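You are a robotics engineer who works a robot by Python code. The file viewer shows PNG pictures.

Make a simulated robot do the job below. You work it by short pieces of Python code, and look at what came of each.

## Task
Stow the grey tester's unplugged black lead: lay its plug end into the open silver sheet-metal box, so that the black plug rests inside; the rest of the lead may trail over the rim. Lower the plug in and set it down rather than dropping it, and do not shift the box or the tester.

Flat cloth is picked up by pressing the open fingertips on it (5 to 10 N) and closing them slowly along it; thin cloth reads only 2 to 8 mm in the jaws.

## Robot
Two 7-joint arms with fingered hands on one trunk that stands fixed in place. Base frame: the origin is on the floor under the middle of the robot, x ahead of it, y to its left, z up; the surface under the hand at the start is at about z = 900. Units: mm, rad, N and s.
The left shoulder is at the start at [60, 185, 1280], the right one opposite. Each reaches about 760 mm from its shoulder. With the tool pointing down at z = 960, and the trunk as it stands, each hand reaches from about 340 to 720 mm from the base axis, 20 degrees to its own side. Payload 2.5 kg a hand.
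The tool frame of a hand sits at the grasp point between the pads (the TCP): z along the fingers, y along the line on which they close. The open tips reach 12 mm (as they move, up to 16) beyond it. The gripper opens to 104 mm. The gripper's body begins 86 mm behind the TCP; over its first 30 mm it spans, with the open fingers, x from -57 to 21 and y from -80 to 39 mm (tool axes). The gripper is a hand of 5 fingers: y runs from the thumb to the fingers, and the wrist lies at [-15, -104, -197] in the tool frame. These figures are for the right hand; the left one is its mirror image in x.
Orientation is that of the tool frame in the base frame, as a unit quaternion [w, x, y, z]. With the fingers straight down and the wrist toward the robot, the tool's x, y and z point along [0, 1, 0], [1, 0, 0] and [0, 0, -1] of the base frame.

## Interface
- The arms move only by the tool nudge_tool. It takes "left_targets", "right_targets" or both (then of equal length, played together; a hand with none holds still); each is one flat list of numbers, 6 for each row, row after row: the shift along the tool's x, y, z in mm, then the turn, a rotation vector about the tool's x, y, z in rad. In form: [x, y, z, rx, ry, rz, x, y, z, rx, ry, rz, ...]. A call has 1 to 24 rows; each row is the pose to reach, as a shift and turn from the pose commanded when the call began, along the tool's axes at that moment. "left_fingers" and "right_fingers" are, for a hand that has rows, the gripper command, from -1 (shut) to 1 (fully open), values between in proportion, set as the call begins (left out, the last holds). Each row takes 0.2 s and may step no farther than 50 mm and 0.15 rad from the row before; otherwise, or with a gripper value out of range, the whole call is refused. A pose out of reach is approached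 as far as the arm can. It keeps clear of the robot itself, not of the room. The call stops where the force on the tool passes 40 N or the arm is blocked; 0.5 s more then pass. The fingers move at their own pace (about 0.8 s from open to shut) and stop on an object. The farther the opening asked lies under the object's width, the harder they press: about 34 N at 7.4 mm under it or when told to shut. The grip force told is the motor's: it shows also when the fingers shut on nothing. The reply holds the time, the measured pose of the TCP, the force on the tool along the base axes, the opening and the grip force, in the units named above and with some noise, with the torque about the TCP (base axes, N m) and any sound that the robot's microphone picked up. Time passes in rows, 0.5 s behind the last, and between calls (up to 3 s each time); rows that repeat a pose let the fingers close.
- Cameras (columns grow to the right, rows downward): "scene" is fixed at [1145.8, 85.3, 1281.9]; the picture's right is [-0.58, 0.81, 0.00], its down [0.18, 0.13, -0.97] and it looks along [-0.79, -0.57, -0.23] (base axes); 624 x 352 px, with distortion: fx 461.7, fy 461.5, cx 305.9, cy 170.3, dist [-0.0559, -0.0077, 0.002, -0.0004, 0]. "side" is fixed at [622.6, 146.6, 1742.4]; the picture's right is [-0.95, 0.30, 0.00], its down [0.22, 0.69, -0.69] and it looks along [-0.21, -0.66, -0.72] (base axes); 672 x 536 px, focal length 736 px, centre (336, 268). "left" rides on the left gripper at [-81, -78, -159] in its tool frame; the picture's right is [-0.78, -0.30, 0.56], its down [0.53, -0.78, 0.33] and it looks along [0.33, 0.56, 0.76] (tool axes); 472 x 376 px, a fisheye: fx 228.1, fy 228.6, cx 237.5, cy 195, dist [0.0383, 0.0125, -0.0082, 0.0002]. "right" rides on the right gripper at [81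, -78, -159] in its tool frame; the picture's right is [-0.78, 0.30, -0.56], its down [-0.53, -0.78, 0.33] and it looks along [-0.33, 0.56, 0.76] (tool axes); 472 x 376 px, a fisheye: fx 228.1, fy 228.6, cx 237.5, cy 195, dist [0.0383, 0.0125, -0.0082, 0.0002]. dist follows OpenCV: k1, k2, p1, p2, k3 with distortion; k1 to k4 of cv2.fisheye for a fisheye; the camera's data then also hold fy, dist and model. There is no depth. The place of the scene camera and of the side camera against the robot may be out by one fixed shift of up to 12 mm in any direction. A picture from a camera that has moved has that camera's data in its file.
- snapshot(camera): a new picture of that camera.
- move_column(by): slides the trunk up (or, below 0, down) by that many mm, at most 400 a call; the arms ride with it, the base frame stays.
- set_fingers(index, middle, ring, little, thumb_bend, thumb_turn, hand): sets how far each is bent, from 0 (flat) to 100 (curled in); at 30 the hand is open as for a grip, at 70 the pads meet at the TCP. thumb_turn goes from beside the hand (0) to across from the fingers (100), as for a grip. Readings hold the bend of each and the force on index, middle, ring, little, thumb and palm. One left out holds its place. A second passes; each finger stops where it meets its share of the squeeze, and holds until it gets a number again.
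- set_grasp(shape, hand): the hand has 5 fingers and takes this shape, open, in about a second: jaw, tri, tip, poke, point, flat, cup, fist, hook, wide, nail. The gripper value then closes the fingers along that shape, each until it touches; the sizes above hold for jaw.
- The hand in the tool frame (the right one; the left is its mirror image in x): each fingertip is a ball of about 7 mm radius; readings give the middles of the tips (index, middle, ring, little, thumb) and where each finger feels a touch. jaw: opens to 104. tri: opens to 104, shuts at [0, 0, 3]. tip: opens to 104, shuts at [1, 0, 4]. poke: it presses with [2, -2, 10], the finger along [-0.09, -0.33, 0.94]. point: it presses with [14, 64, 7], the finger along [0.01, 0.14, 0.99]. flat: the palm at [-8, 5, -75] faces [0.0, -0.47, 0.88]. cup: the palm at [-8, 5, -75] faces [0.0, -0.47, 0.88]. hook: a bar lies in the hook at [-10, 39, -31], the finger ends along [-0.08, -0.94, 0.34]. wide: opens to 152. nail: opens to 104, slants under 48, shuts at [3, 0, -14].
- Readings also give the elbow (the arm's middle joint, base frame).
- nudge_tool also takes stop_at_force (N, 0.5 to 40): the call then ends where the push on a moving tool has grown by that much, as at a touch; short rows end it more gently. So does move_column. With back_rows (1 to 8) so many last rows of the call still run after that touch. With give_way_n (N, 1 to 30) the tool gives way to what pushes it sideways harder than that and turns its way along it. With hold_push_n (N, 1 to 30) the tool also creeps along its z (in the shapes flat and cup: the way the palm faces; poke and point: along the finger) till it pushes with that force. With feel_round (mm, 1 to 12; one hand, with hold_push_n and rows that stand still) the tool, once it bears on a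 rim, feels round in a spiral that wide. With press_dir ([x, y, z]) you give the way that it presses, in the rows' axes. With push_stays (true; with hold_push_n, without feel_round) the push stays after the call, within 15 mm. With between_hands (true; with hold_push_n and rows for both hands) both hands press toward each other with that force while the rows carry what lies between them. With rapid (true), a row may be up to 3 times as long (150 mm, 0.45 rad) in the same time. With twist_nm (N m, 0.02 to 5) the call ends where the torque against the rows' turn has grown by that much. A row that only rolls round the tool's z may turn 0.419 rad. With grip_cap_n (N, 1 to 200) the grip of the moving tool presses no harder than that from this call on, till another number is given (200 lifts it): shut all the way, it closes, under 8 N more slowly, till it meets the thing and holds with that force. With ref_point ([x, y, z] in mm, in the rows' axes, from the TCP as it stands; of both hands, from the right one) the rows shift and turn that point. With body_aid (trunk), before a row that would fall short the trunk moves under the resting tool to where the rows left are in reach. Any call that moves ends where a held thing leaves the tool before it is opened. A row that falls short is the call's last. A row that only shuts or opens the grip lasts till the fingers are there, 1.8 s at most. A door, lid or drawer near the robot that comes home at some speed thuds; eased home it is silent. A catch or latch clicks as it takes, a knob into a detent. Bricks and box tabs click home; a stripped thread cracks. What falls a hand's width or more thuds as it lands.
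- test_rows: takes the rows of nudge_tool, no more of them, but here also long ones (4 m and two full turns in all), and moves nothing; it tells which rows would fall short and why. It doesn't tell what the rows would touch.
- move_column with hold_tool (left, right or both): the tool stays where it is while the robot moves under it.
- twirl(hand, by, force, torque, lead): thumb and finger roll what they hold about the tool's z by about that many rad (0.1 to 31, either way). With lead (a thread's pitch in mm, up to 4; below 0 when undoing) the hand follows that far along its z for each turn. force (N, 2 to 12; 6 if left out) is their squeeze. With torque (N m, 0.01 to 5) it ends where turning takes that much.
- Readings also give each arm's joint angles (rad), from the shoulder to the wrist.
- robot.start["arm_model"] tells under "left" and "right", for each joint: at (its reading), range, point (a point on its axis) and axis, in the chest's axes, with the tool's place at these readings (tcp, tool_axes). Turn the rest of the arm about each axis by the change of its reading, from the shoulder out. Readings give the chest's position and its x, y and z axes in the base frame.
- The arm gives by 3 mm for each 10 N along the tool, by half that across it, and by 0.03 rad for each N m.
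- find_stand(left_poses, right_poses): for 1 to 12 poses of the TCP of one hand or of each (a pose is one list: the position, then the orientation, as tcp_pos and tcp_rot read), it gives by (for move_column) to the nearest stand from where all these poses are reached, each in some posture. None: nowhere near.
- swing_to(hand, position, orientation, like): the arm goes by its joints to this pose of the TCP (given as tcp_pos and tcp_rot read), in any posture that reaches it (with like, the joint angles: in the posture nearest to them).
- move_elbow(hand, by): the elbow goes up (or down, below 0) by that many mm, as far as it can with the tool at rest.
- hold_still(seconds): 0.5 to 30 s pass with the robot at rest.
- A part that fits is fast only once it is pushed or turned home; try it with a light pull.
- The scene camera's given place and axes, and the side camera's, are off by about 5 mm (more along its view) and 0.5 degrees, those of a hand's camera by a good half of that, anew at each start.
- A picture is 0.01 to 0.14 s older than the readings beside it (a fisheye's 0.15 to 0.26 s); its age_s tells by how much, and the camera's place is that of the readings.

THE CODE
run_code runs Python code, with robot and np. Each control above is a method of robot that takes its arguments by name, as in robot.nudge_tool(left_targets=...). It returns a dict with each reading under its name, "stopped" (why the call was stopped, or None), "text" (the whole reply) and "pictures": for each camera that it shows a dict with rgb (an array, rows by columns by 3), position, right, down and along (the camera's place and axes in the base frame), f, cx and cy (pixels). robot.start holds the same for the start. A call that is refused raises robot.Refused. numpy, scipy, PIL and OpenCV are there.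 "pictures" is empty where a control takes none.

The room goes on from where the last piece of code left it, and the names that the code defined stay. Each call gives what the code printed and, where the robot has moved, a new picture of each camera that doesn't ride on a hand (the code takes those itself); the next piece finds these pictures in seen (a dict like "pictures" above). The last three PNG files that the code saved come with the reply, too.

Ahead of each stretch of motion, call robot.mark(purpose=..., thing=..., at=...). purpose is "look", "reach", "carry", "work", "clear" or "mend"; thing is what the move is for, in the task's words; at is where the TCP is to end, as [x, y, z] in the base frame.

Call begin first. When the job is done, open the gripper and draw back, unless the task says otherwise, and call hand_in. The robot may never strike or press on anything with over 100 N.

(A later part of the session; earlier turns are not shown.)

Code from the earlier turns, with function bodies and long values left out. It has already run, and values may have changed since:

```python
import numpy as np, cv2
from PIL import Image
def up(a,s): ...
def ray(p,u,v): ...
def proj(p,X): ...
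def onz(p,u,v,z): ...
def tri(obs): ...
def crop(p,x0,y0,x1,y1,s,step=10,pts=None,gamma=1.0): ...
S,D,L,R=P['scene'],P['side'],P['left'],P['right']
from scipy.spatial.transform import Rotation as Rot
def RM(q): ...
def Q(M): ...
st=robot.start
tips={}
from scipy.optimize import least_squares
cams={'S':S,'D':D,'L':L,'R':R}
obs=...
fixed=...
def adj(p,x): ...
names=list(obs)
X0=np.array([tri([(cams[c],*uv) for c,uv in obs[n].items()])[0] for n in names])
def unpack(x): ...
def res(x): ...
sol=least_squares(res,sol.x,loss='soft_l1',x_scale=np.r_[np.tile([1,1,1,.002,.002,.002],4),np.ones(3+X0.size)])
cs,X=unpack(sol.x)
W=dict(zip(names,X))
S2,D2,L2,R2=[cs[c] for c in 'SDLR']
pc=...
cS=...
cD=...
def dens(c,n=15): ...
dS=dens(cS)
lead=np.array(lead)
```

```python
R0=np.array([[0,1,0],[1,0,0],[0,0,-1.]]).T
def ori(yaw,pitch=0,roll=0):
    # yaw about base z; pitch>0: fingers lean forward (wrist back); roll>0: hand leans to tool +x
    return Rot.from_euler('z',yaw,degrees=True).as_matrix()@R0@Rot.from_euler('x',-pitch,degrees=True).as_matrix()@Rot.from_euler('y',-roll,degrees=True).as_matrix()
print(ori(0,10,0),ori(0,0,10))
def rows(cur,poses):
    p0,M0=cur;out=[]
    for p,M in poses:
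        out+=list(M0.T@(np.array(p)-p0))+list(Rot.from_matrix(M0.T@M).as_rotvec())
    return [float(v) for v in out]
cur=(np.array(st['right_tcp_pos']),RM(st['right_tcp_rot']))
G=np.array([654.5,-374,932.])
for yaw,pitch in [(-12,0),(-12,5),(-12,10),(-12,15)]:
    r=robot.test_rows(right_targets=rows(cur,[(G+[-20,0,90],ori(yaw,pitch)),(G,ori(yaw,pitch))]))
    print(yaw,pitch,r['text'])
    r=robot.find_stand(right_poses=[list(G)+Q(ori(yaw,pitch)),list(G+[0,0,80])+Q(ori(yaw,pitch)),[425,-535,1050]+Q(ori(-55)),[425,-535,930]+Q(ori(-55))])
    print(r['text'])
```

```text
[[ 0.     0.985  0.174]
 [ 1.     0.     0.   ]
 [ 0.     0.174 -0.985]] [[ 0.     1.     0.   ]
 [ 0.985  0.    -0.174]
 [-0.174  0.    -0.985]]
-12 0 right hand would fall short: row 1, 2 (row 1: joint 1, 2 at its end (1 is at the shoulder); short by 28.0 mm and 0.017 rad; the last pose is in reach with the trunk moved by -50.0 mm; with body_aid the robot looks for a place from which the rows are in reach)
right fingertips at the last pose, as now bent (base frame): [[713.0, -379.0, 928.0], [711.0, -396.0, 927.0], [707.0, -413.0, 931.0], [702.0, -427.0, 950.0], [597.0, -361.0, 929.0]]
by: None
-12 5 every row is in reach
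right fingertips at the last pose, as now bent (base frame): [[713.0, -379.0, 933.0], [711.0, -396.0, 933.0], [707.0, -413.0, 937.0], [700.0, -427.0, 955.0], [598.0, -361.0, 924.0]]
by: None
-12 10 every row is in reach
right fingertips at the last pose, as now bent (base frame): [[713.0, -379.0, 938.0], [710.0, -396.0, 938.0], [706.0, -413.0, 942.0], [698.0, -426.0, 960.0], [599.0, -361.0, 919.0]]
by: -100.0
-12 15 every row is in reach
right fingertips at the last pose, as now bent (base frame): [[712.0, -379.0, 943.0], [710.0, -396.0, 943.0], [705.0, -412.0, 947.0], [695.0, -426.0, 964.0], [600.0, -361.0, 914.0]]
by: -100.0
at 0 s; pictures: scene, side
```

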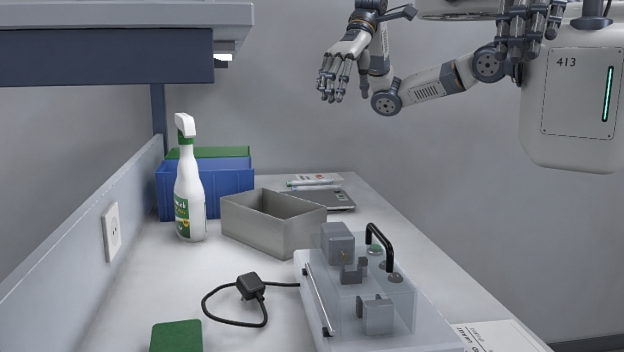

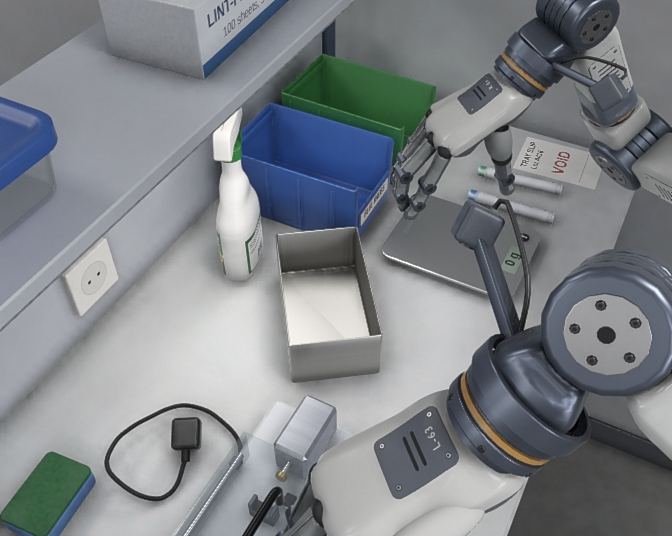

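```python
am=st['arm_model']['right']
def fk(q,chest):
    T=np.eye(4);pts=[]
    for i in range(7):
        a=np.array(am['axis'][i]);p=np.array(am['point'][i])
        pts.append((T@np.r_[p,1])[:3]+chest)
        M=Rot.from_rotvec(a/np.linalg.norm(a)*(q[i]-am['at'][i])).as_matrix()
        Ti=np.eye(4);Ti[:3,:3]=M;Ti[:3,3]=p-M@p;T=T@Ti
    return (T@np.r_[am['tcp'],1])[:3]+chest,T[:3,:3]@np.array(am['tool_axes']).T,np.array(pts)
rg=np.array(am['range'])
def ik(p,M,chest,q0):
    def f(q):
        a,B,_=fk(q,chest);return np.r_[a-p,300*Rot.from_matrix(M.T@B).as_rotvec(),0.5*(q-q0)]
    s=least_squares(f,np.clip(q0,rg[:,0]+.01,rg[:,1]-.01),bounds=(rg[:,0],rg[:,1]));return s.x,np.linalg.norm(s.fun[:6])
for dz in (0,-60,-100):
  for pitch in (4,7,10):
    q=np.array(am['at']);ch=np.array([0,0,1281.+dz]);out=[]
    for p,M in [([480,-390,1080],ori(-6,pitch/2)),(G+[-5,0,70],ori(-12,pitch)),(G,ori(-12,pitch)),([560,-440,1050],ori(-30,pitch)),([425,-535,1040],ori(-55,pitch)),([425,-535,930],ori(-55,pitch))]:
        q,e=ik(np.array(p),M,ch,q);out.append((q.round(2),round(e,1),fk(q,ch)[2][3].round()))
    print(dz,pitch);[print('   ',o) for o in (out[1],out[2],out[5])]
```

```text
0 4
    (array([-1.15,  2.57,  0.22,  1.13,  2.11, -0.18,  0.57]), np.float64(42.2), array([ 277., -328., 1356.]))
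    (array([-1.15,  2.57,  0.14,  1.27,  0.94, -0.1 ,  1.77]), np.float64(89.1), array([ 276., -330., 1356.]))
    (array([-1.09,  2.07,  0.11,  1.47,  0.76, -0.56,  2.08]), np.float64(0.0), array([ 186., -421., 1324.]))
0 7
    (array([ 0.95,  0.47, -0.2 ,  0.8 ,  0.42, -0.98,  0.02]), np.float64(0.0), array([ 269., -304., 1156.]))
    (array([ 1.  ,  0.4 , -0.2 ,  0.44,  0.45, -0.69, -0.1 ]), np.float64(0.0), array([ 282., -285., 1162.]))
    (array([ 0.15,  0.52,  0.44,  1.51,  0.02, -1.2 ,  0.55]), np.float64(0.0), array([ 111., -326., 1056.]))
0 10
    (array([ 0.89,  0.48, -0.17,  0.89,  0.41, -0.95,  0.04]), np.float64(0.0), array([ 259., -307., 1144.]))
    (array([ 0.91,  0.41, -0.18,  0.58,  0.44, -0.68, -0.06]), np.float64(0.0), array([ 269., -290., 1144.]))
    (array([ 0.12,  0.49,  0.45,  1.54, -0.02, -1.15,  0.57]), np.float64(0.0), array([ 105., -320., 1051.]))
-60 4
    (array([-1.15,  2.57,  0.33,  0.96,  2.33, -0.38,  0.27]), np.float64(14.9), array([ 278., -327., 1297.]))
    (array([-1.15,  2.57,  0.21,  1.15,  2.01, -0.16,  0.66]), np.float64(51.7), array([ 277., -329., 1296.]))
    (array([-0.77,  2.2 , -0.19,  1.59,  0.93, -0.5 ,  2.02]), np.float64(0.0), array([ 183., -405., 1320.]))
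-60 7
    (array([ 1.04,  0.52, -0.25,  0.89,  0.46, -1.13,  0.06]), np.float64(0.0), array([ 274., -314., 1117.]))
    (array([ 0.98,  0.47, -0.25,  0.72,  0.46, -0.92,  0.02]), np.float64(0.0), array([ 273., -303., 1102.]))
    (array([ 0.17,  0.63,  0.42,  1.63,  0.11, -1.38,  0.57]), np.float64(0.0), array([ 115., -351., 1014.]))
-60 10
    (array([ 0.97,  0.53, -0.23,  0.98,  0.45, -1.1 ,  0.08]), np.float64(0.0), array([ 266., -318., 1105.]))
    (array([ 0.91,  0.48, -0.23,  0.81,  0.45, -0.89,  0.05]), np.float64(0.0), array([ 263., -306., 1089.]))
    (array([ 0.14,  0.61,  0.43,  1.67,  0.07, -1.34,  0.58]), np.float64(0.0), array([ 108., -346., 1008.]))
-100 4
    (array([ 1.19,  0.51, -0.29,  0.8 ,  0.47, -1.24,  0.03]), np.float64(0.0), array([ 289., -312., 1111.]))
    (array([ 1.1 ,  0.48, -0.29,  0.69,  0.47, -1.05,  0.01]), np.float64(0.0), array([ 284., -304., 1088.]))
    (array([ 0.27,  0.71,  0.4 ,  1.63,  0.19, -1.54,  0.54]), np.float64(0.0), array([ 131., -367.,  994.]))
-100 7
    (array([ 1.12,  0.53, -0.27,  0.9 ,  0.47, -1.22,  0.06]), np.float64(0.0), array([ 281., -317., 1096.]))
    (array([ 1.02,  0.5 , -0.27,  0.81,  0.47, -1.03,  0.05]), np.float64(0.0), array([ 275., -310., 1073.]))
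    (array([ 0.23,  0.69,  0.42,  1.68,  0.15, -1.5 ,  0.55]), np.float64(0.0), array([ 124., -363.,  987.]))
-100 10
    (array([ 1.06,  0.55, -0.25,  0.99,  0.47, -1.19,  0.09]), np.float64(0.0), array([ 272., -322., 1083.]))
    (array([ 0.96,  0.52, -0.25,  0.9 ,  0.46, -1.  ,  0.08]), np.float64(0.0), array([ 265., -314., 1060.]))
    (array([ 0.19,  0.67,  0.43,  1.72,  0.11, -1.46,  0.57]), np.float64(0.0), array([ 117., -359.,  981.]))
at 0 s; pictures: none, as the robot has not moved
```

```python
from scipy.interpolate import CubicSpline, PchipInterpolator
from scipy.spatial.transform import Slerp
def state(r): return np.array(r['right_tcp_pos']),RM(r['right_tcp_rot'])
def path(cur,wps,n,ease=True):
    ps=np.array([cur[0]]+[w[0] for w in wps],float);Ms=Rot.from_matrix([cur[1]]+[w[1] for w in wps])
    s=np.r_[0,np.cumsum(np.linalg.norm(np.diff(ps,axis=0),axis=1))];s/=s[-1]
    t=np.linspace(0,1,n+1)[1:]
    if ease: t=0.4*t+0.6*(0.5-0.5*np.cos(np.pi*t))
    t=np.clip(t,0,1)
    return list(zip(PchipInterpolator(s,ps)(t),Slerp(s,Ms)(t).as_matrix()))
def show(r):
    for k in ['stopped','right_tcp_pos','right_tcp_rot','right_force','right_torque','right_opening','right_grip_force','right_finger forces','right_fingertips','right_joint angles','right_elbow','chest position']: print(k,r.get(k))
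PRE=G+[0,0,62]
robot.mark(purpose='reach',thing='black plug of the tester\'s lead',at=[float(v) for v in G])
r=robot.move_column(by=-60); show(r)
cur=state(r)
pl=path(cur,[([470,-392,1112],ori(-6,4)),([600,-380,1055],ori(-11,7)),(PRE,ori(-12,7))],14)
t=robot.test_rows(right_targets=rows(cur,pl)); print(t['text'])
if 'every row is in reach' in t['text']:
    r=robot.nudge_tool(right_targets=rows(cur,pl),right_fingers=0.17); show(r); print(r['text'])
    cmd=pl[-1]
    H=robot.snapshot(camera='right')['pictures']['right']
    Image.fromarray(up(H['rgb'],3)).save('c.png')
```

```text
stopped None
right_tcp_pos [307.6, -402.9, 1147.6]
right_tcp_rot [-0.001, 0.707, 0.707, 0.0]
right_force [-0.2, 0.3, 0.4]
right_torque [-0.01, 0.0, 0.0]
right_opening 103.5
right_grip_force 0.0
right_finger forces [0.0, 0.0, 0.1, 0.0, 0.1, 0.0]
right_fingertips [[6.4, 58.3, 3.6], [-10.6, 59.2, 3.8], [-27.2, 59.2, 0.3], [-42.7, 56.6, -18.9], [-0.5, -58.8, 1.7]]
right_joint angles [-0.168, 1.18, 1.079, 2.087, 1.443, -1.894, 0.176]
right_elbow [53.8, -441.5, 1130.2]
chest position [0.5, -0.2, 1218.5]
right hand would fall short: row 13, 14 (row 13: joint 1, 2 at its end (1 is at the shoulder); short by 5.0 mm and 0.0 rad; another posture of the arm reaches the last pose; with body_aid the robot looks for a place from which the rows are in reach)
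right fingertips at the last pose, as now bent (base frame): [[714.0, -380.0, 998.0], [711.0, -397.0, 997.0], [707.0, -414.0, 1001.0], [700.0, -427.0, 1020.0], [599.0, -362.0, 985.0]]
at 1 s; pictures: scene, side
```

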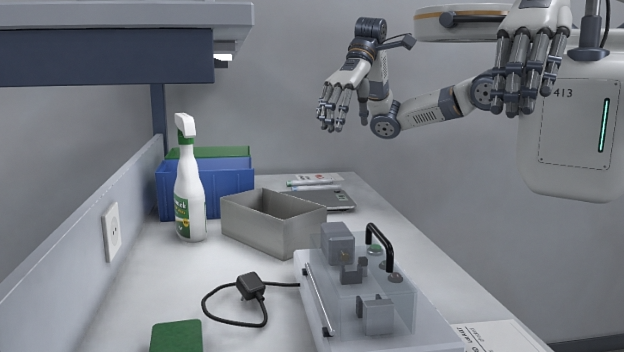

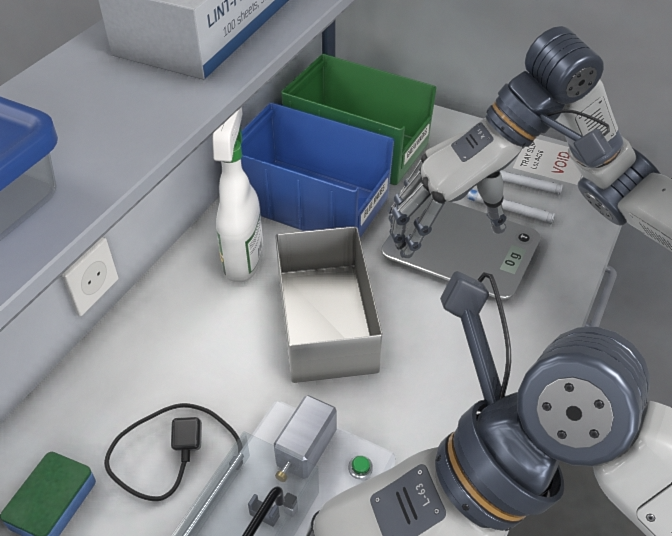

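```python
ch=np.array(r['chest position']);q0=np.array(r['right_joint angles'])
T1=np.array([630,-378,1045.]);M1=ori(-12,7)
q1,e=ik(T1,M1,ch,np.array([1.0,0.62,-0.1,1.0,0.45,-1.3,0.06]));print(q1,e)
for s in np.linspace(0,1,11):
    p,M,pts=fk(q0+(q1-q0)*s,ch);print(round(s,1),p.round(),M[:,2].round(2),M[:,1].round(2),'elbow',pts[3].round(),'wrist',pts[5].round())
for name,wps in {'a':[([400,-400,1070],ori(-4,7)),([560,-385,1050],ori(-10,7)),(PRE,ori(-12,7))],
 'b':[([450,-330,1110],ori(-4,7)),([590,-350,1080],ori(-10,7)),(PRE,ori(-12,7))],
 'c':[([420,-400,1100],ori(-4,20)),([580,-385,1055],ori(-10,15)),(PRE,ori(-12,8))],
 'd':[([420,-400,1100],ori(0,12)),([580,-385,1055],ori(-6,12)),(PRE,ori(-12,10))]}.items():
    pl=path(cur,wps,14)+[(G,ori(-12,7))]
    t=robot.test_rows(right_targets=rows(cur,pl)); print(name,t['text'].split('\n')[0])
print(t.keys())
```

```text
[ 1.033  0.542 -0.16   1.063  0.432 -1.316  0.053] 0.00011630790487361866
0.0 [ 309. -403. 1147.] [-0.  0. -1.] [ 1. -0. -0.] elbow [  55. -442. 1132.] wrist [ 204. -418. 1344.]
0.1 [ 336. -422. 1136.] [ 0.06  0.09 -0.99] [ 0.99 -0.09  0.05] elbow [  67. -435. 1114.] wrist [ 220. -446. 1325.]
0.2 [ 364. -438. 1120.] [ 0.1   0.16 -0.98] [ 0.98 -0.16  0.07] elbow [  83. -427. 1099.] wrist [ 239. -467. 1303.]
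0.3 [ 394. -449. 1101.] [ 0.13  0.21 -0.97] [ 0.97 -0.23  0.08] elbow [ 102. -418. 1086.] wrist [ 264. -481. 1280.]
0.4 [ 427. -453. 1081.] [ 0.15  0.25 -0.96] [ 0.96 -0.27  0.08] elbow [ 124. -407. 1077.] wrist [ 294. -488. 1258.]
0.5 [ 461. -451. 1062.] [ 0.15  0.26 -0.95] [ 0.95 -0.29  0.07] elbow [ 148. -396. 1072.] wrist [ 328. -485. 1238.]
0.6 [ 496. -442. 1046.] [ 0.14  0.25 -0.96] [ 0.95 -0.3   0.06] elbow [ 173. -383. 1072.] wrist [ 364. -474. 1224.]
0.7 [ 532. -429. 1035.] [ 0.13  0.22 -0.97] [ 0.95 -0.3   0.06] elbow [ 199. -369. 1076.] wrist [ 402. -456. 1215.]
0.8 [ 566. -412. 1030.] [ 0.12  0.17 -0.98] [ 0.96 -0.28  0.07] elbow [ 225. -354. 1085.] wrist [ 439. -431. 1213.]
0.9 [ 599. -395. 1033.] [ 0.11  0.08 -0.99] [ 0.96 -0.25  0.09] elbow [ 249. -338. 1098.] wrist [ 472. -400. 1217.]
1.0 [ 630. -378. 1045.] [ 0.12 -0.03 -0.99] [ 0.97 -0.21  0.12] elbow [ 271. -322. 1116.] wrist [ 502. -366. 1228.]
a every row is in reach
b right hand would fall short: row 13, 14, 15 (row 13: joint 1, 2 at its end (1 is at the shoulder); short by 5.0 mm and 0.0 rad; another posture of the arm reaches the last pose; with body_aid the robot looks for a place from which the rows are in reach)
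c every row is in reach
d every row is in reach
dict_keys(['stopped', 'text', 'every row is in reach', 'right fingertips at the last pose, as now bent (base frame)', 'pictures'])
at 1 s; pictures: scene, side
```

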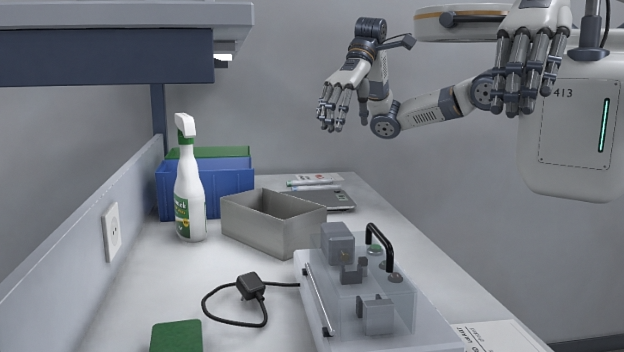

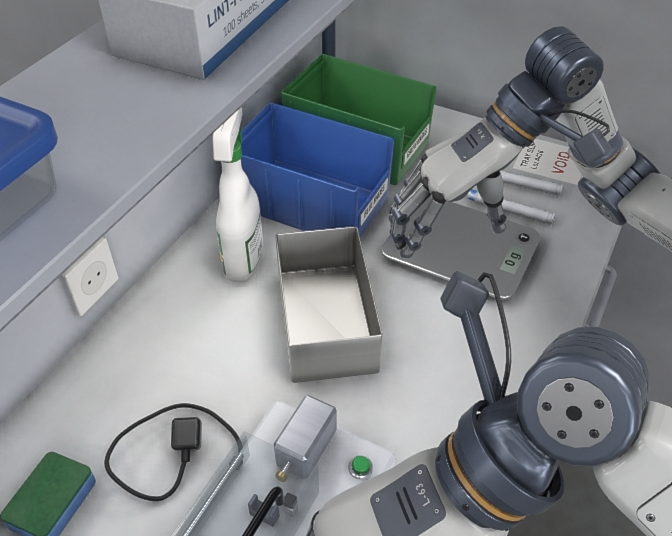

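```python
wps=[([400,-400,1080],ori(-3,11)),([565,-385,1050],ori(-9,10)),(PRE,ori(-12,7))]
pl=path(cur,wps,14)
t=robot.test_rows(right_targets=rows(cur,pl+[(G,ori(-12,7))])); print(t['text'].split('\n')[0])
if 'every row is in reach' in t['text']:
    r=robot.nudge_tool(right_targets=rows(cur,pl),right_fingers=0.17); show(r)
    cmd=pl[-1]
    H=robot.snapshot(camera='right')['pictures']['right']
    Image.fromarray(up(H['rgb'],3)).save('c.png')
```

```text
every row is in reach
stopped None
right_tcp_pos [654.8, -374.2, 995.0]
right_tcp_rot [0.048, 0.776, 0.628, 0.037]
right_force [0.4, -0.6, -0.3]
right_torque [-0.02, 0.01, 0.01]
right_opening 60.2
right_grip_force 0.0
right_finger forces [0.0, 0.1, 0.0, 0.1, 0.1, 0.1]
right_fingertips [[5.5, 36.6, 3.9], [-11.5, 36.7, 4.6], [-27.1, 38.0, 0.2], [-43.4, 39.8, -11.8], [-0.7, -37.9, 2.7]]
right_joint angles [1.093, 0.576, -0.461, 0.827, 0.6, -1.052, 0.124]
right_elbow [277.7, -323.6, 1130.0]
chest position [-0.5, 0.9, 1220.3]
at 5 s; pictures: scene, side, c.png
```

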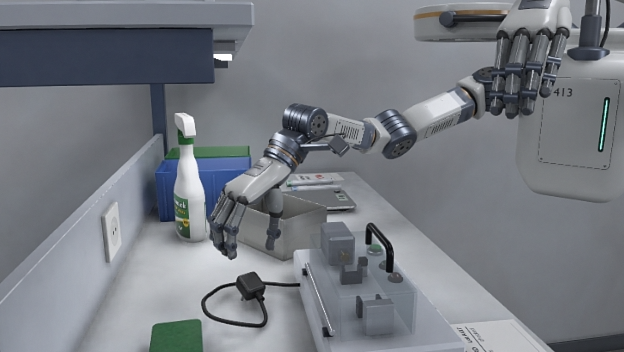

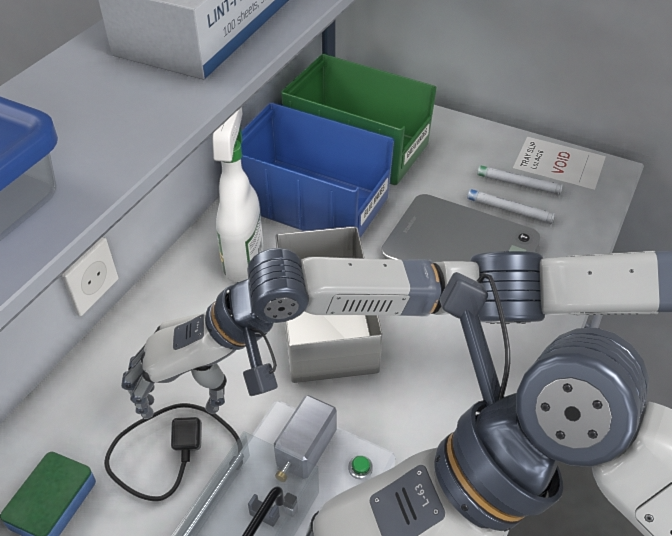

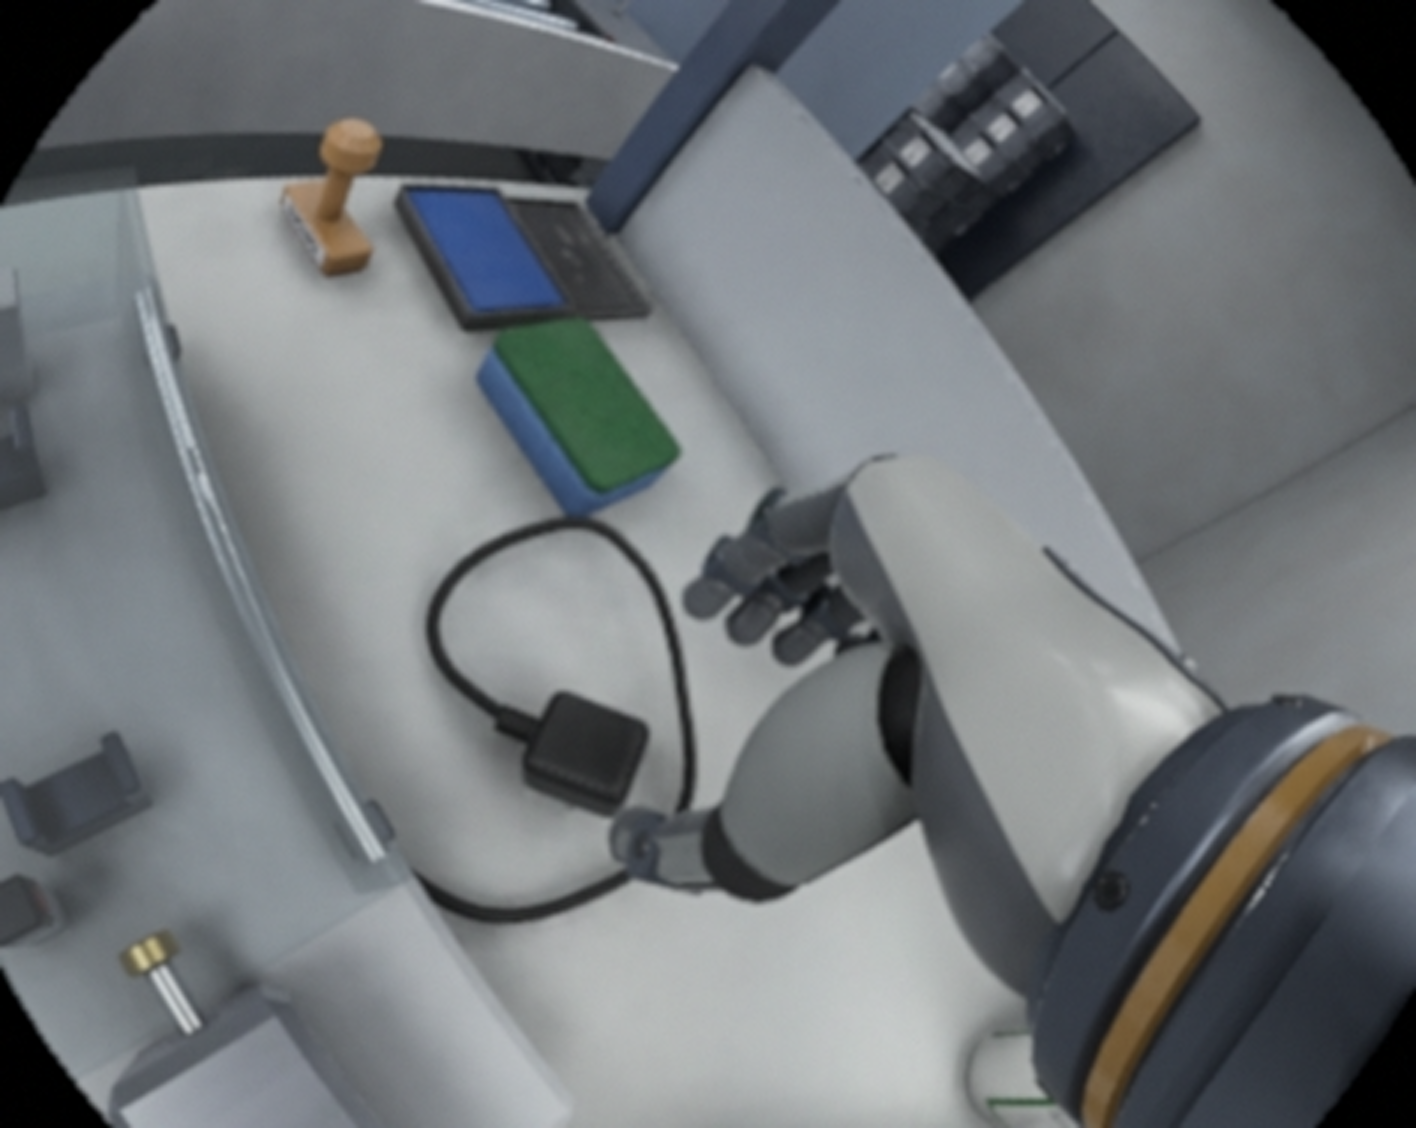

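```python
def fixcam(p,c):
    q=dict(cs[c]);q['rgb']=p['rgb'];return q
def handcam(p):
    # corrected mount of the right camera, carried along with the reported pose
    B0=np.array([R['right'],R['down'],R['along']]).T;B1=np.array([p['right'],p['down'],p['along']]).T
    T=B1@np.linalg.inv(B0);q=dict(p)
    q['position']=p['position']+T@(cs['R']['position']-R['position'])
    for k in ['right','down','along']: q[k]=T@cs['R'][k]
    return q
def tipsW(r): 
    p,M=state(r);return p+np.array(r['right_fingertips'])@M.T
H2=handcam(H);S3=fixcam(seen['scene'],'S');D3=fixcam(seen['side'],'D')
pts=np.vstack([tipsW(r),[c[0] for c in pc],W['plug'],W['relief']])
Image.fromarray(crop(H2,150,175,290,300,9,pts=pts,gamma=.65)).save('a.png')
Image.fromarray(crop(S3,195,185,305,310,9,pts=pts,gamma=.7)).save('b.png')
Image.fromarray(crop(D3,110,340,250,470,9,pts=pts,gamma=.7)).save('c.png')
```

```text
at 5 s; pictures: a.png, b.png, c.png
```

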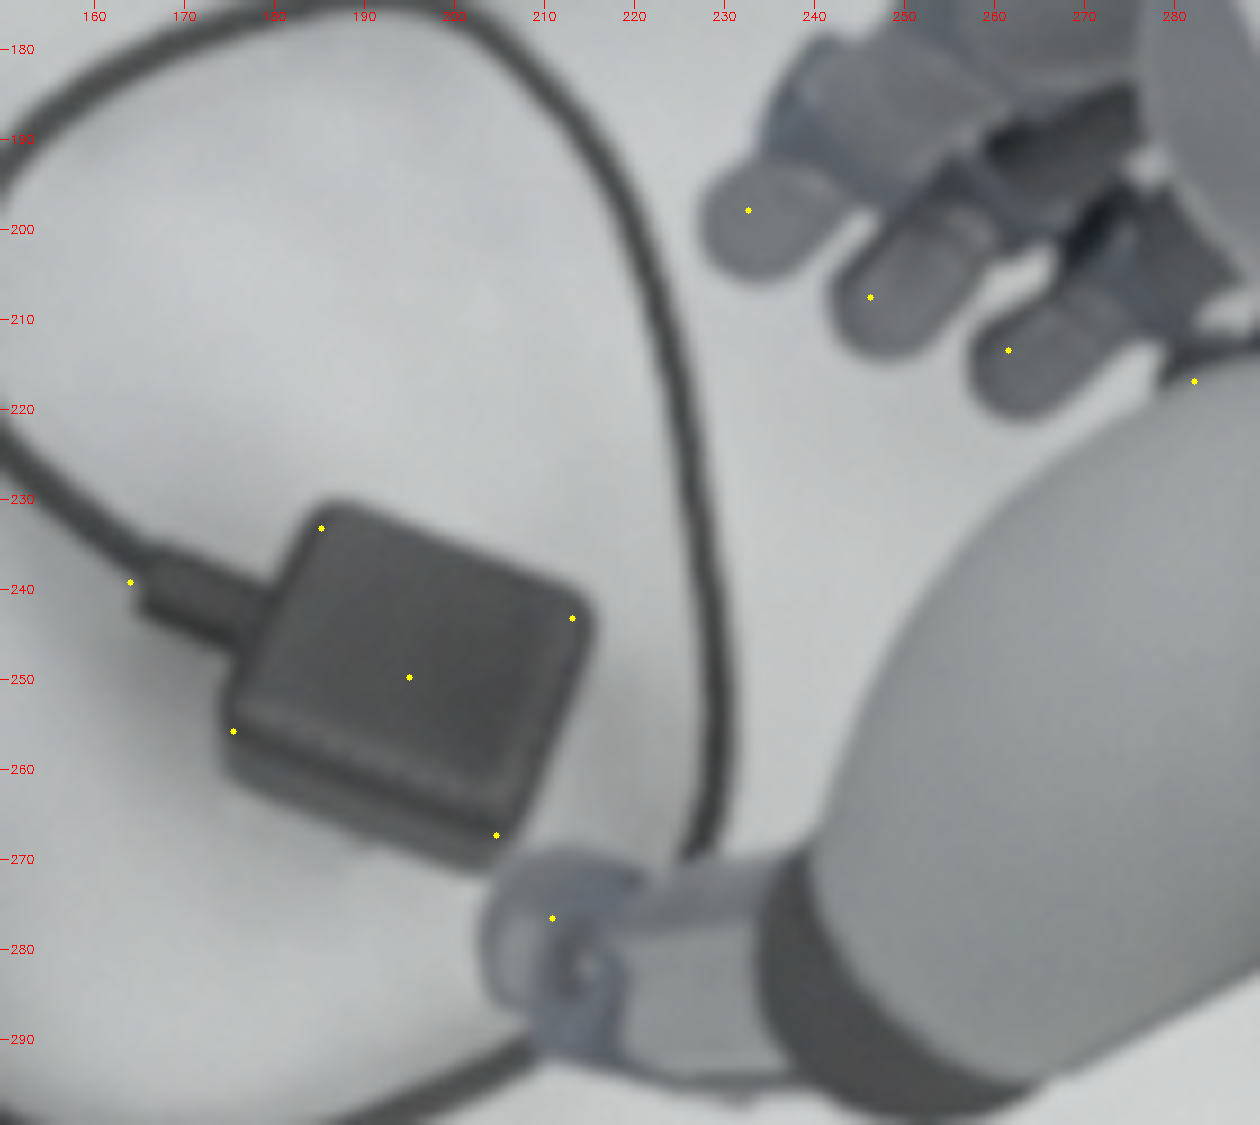

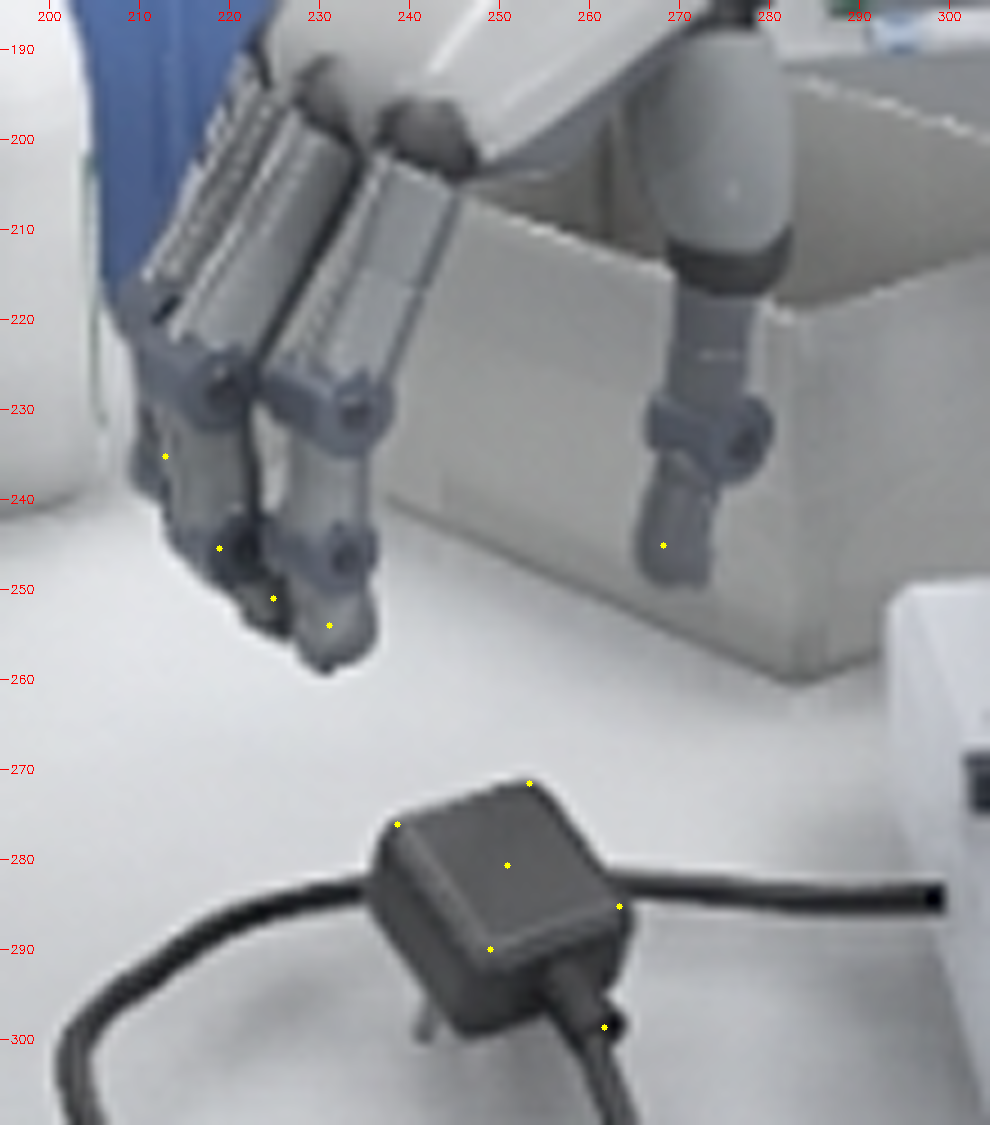

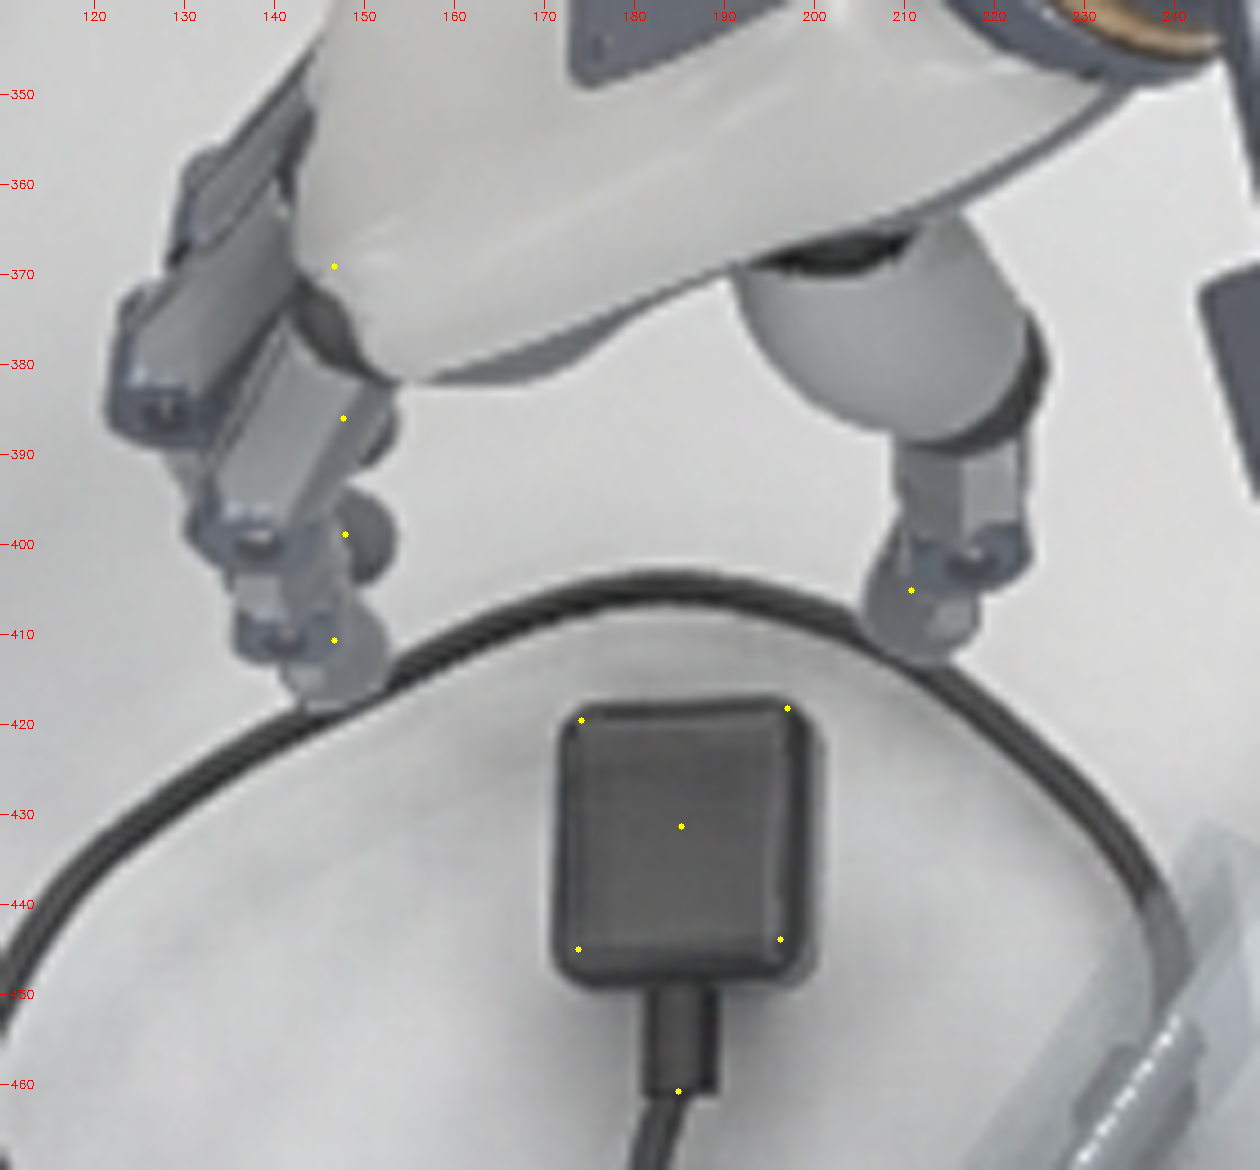

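```python
G=np.array([655.5,-374.5,932.0])
pl=path(cmd,[(G,ori(-12,7))],5)
r=robot.nudge_tool(right_targets=rows(cmd,pl)); cmd=pl[-1]; show(r)
if r['stopped'] is None and np.linalg.norm(r['right_force'])<3 and max(r['right_finger forces'])<1 and np.linalg.norm(np.array(r['right_tcp_pos'])-G)<3.5:
    r=robot.nudge_tool(right_targets=[0.]*6*3,right_fingers=-0.55,grip_cap_n=14); show(r); print(r['text'])
H=robot.snapshot(camera='right')['pictures']['right']
Image.fromarray(crop(H,120,150,320,320,6,gamma=.7)).save('c.png')
Image.fromarray(crop(robot.snapshot(camera='scene')['pictures']['scene'],190,210,330,340,8,gamma=.7)).save('b.png')
```

```text
stopped None
right_tcp_pos [656.4, -375.9, 933.5]
right_tcp_rot [0.048, 0.776, 0.628, 0.038]
right_force [0.4, -0.1, 0.1]
right_torque [-0.01, 0.0, -0.02]
right_opening 60.2
right_grip_force 0.0
right_finger forces [0.1, 0.0, 0.0, 0.2, 0.0, 0.0]
right_fingertips [[5.5, 36.6, 3.9], [-11.5, 36.7, 4.6], [-27.1, 38.0, 0.2], [-43.4, 39.8, -11.8], [-0.7, -37.9, 2.7]]
right_joint angles [1.019, 0.531, -0.454, 0.703, 0.597, -0.881, 0.089]
right_elbow [273.4, -315.9, 1111.6]
chest position [-0.6, 0.9, 1220.3]
stopped None
right_tcp_pos [656.8, -375.5, 933.2]
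right_tcp_rot [0.048, 0.776, 0.628, 0.038]
right_force [0.1, -0.5, -0.1]
right_torque [-0.01, 0.03, -0.01]
right_opening 30.7
right_grip_force 14.3
right_finger forces [7.7, 3.5, 0.9, 0.1, 11.9, 0.1]
right_fingertips [[5.7, 21.3, 3.7], [-10.4, 21.6, 3.7], [-27.8, 16.7, 0.8], [-42.4, 18.8, -12.2], [-0.3, -24.1, 2.8]]
right_joint angles [1.021, 0.529, -0.454, 0.7, 0.597, -0.88, 0.087]
right_elbow [270.4, -314.9, 1110.7]
chest position [-0.5, 0.9, 1220.3]
time_s: 7.7
left_tcp_pos: [540.3, -33.3, 1226.6]
left_tcp_rot: [0.0, 0.707, 0.707, -0.001]
left_force: [0.2, -1.1, 0.0]
left_mean force: [0.0, -0.08, 0.01]
left_torque: [0.01, 0.01, 0.0]
left_opening: 103.7
left_grip_force: 0.1
left_shape: jaw
left_bend: [30.0, 30.0, 30.0, 30.0, 30.0, 97.0]
left_finger forces: [0.1, 0.1, 0.0, 0.0, 0.1, 0.1]
left_fingertips: [[-5.3, 57.8, 3.7], [11.2, 58.6, 4.3], [27.2, 59.9, 0.2], [42.9, 57.6, -19.1], [0.9, -59.6, 2.0]]
left_joint angles: [2.004, 0.084, -1.459, 1.082, -1.801, 1.552, -2.152]
left_elbow: [304.8, 188.6, 1335.9]
right_tcp_pos: [656.8, -375.5, 933.2]
right_tcp_rot: [0.048, 0.776, 0.628, 0.038]
right_force: [0.1, -0.5, -0.1]
right_mean force: [0.03, -0.05, 0.21]
right_torque: [-0.01, 0.03, -0.01]
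right_opening: 30.7
right_grip_force: 14.3
right_shape: jaw
right_bend: [58.0, 58.0, 62.0, 63.0, 58.0, 100.0]
right_finger forces: [7.7, 3.5, 0.9, 0.1, 11.9, 0.1]
right_fingertips: [[5.7, 21.3, 3.7], [-10.4, 21.6, 3.7], [-27.8, 16.7, 0.8], [-42.4, 18.8, -12.2], [-0.3, -24.1, 2.8]]
right_touch: [[5.4, 18.4, 4.0], [-11.3, 17.4, 3.1], [-22.4, 16.3, 2.9], -, [-0.1, -18.7, 3.4]]
right_joint angles: [1.021, 0.529, -0.454, 0.7, 0.597, -0.88, 0.087]
right_elbow: [270.4, -314.9, 1110.7]
right joints allow a turn about the tool's z of: [0.873, -0.349]
trunk travel left (down, up): [-615.0, 325.0]
chest position: [-0.5, 0.9, 1220.3]
chest axes: [[1.0, 0.0, 0.0001], [0.0, 1.0, 0.0], [-0.0001, 0.0, 1.0]]
at 8 s; pictures: scene, side, c.png, b.png
```

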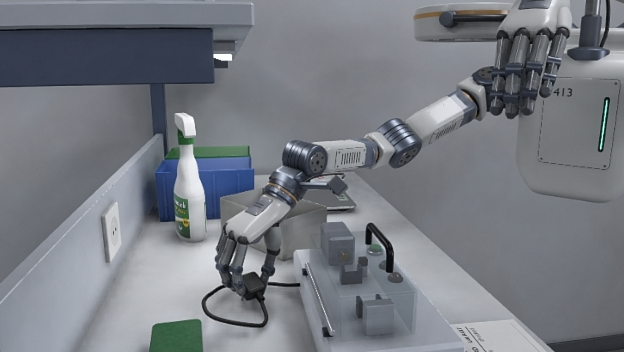

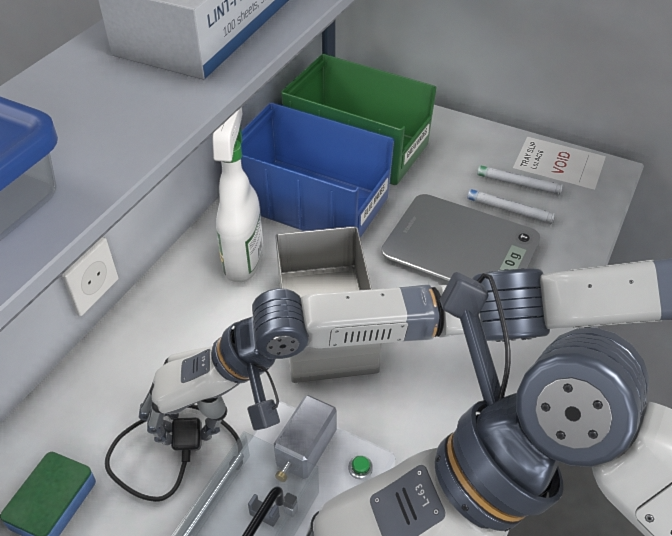

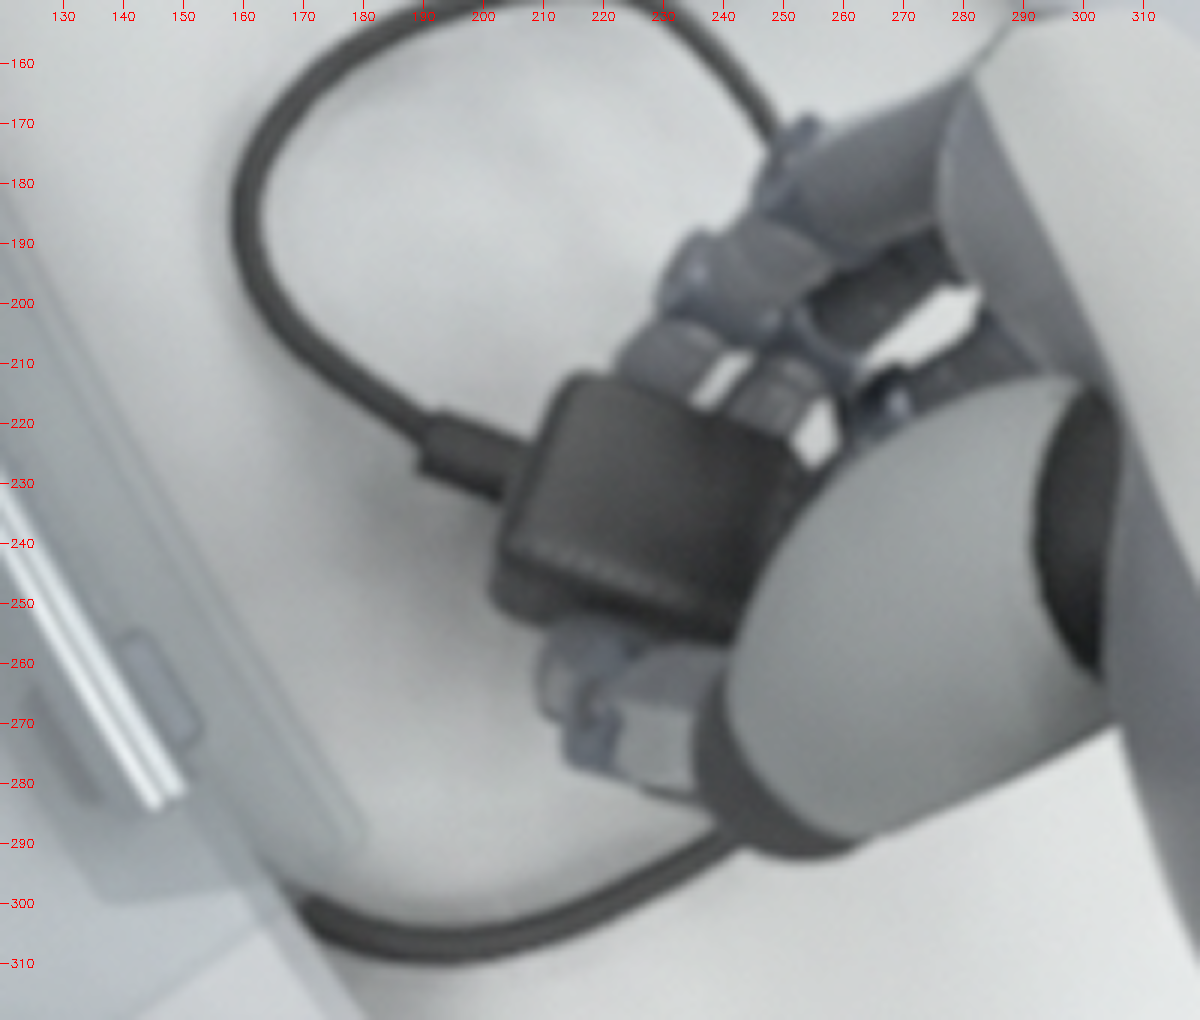

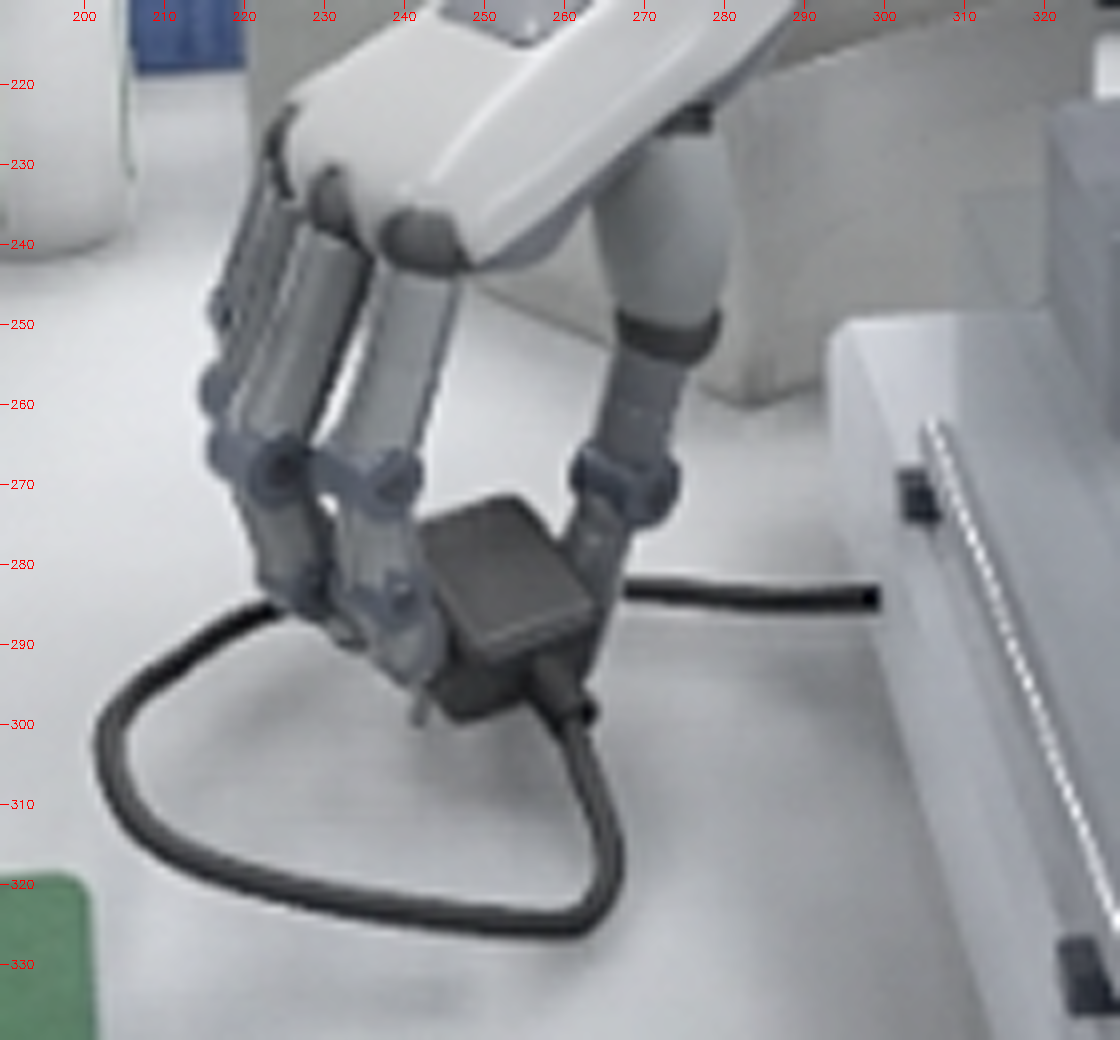

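```python
F0=np.array(r['right_mean force'])
PL=np.array([428,-530,933.])
robot.mark(purpose='carry',thing='black plug, into the open silver box',at=[float(v) for v in PL])
wps=[([652,-377,985],ori(-13,7)),([610,-412,1040],ori(-24,7)),([535,-465,1055],ori(-42,6))]
pl=path(cmd,wps,12)
t=robot.test_rows(right_targets=rows(cmd,pl+[([432,-528,1045],ori(-62,4)),(PL,ori(-62,4))])); print(t['text'].split('\n')[0])
if 'every row is in reach' in t['text']:
    r=robot.nudge_tool(right_targets=rows(cmd,pl)); cmd=pl[-1]; show(r)
    H=robot.snapshot(camera='right')['pictures']['right']
    Image.fromarray(up(H['rgb'],2.5)).save('c.png')
    Image.fromarray(crop(robot.snapshot(camera='scene')['pictures']['scene'],160,110,380,340,5,step=20,gamma=.8)).save('b.png')
```

```text
every row is in reach
stopped None
right_tcp_pos [536.2, -463.3, 1054.1]
right_tcp_rot [0.05, 0.912, 0.407, 0.023]
right_force [1.9, 0.1, -1.2]
right_torque [0.03, 0.0, 0.01]
right_opening 29.7
right_grip_force 13.5
right_finger forces [7.8, 3.5, 2.3, 0.1, 13.0, 0.1]
right_fingertips [[5.7, 21.3, 3.7], [-10.4, 21.6, 3.7], [-27.4, 17.1, -0.4], [-43.6, 18.7, -11.7], [-0.3, -24.1, 2.8]]
right_joint angles [0.846, 0.918, -0.314, 1.435, 0.471, -1.517, 0.695]
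right_elbow [199.2, -391.9, 1121.6]
chest position [1.5, -0.7, 1219.9]
at 11 s; pictures: scene, side, c.png, b.png
```

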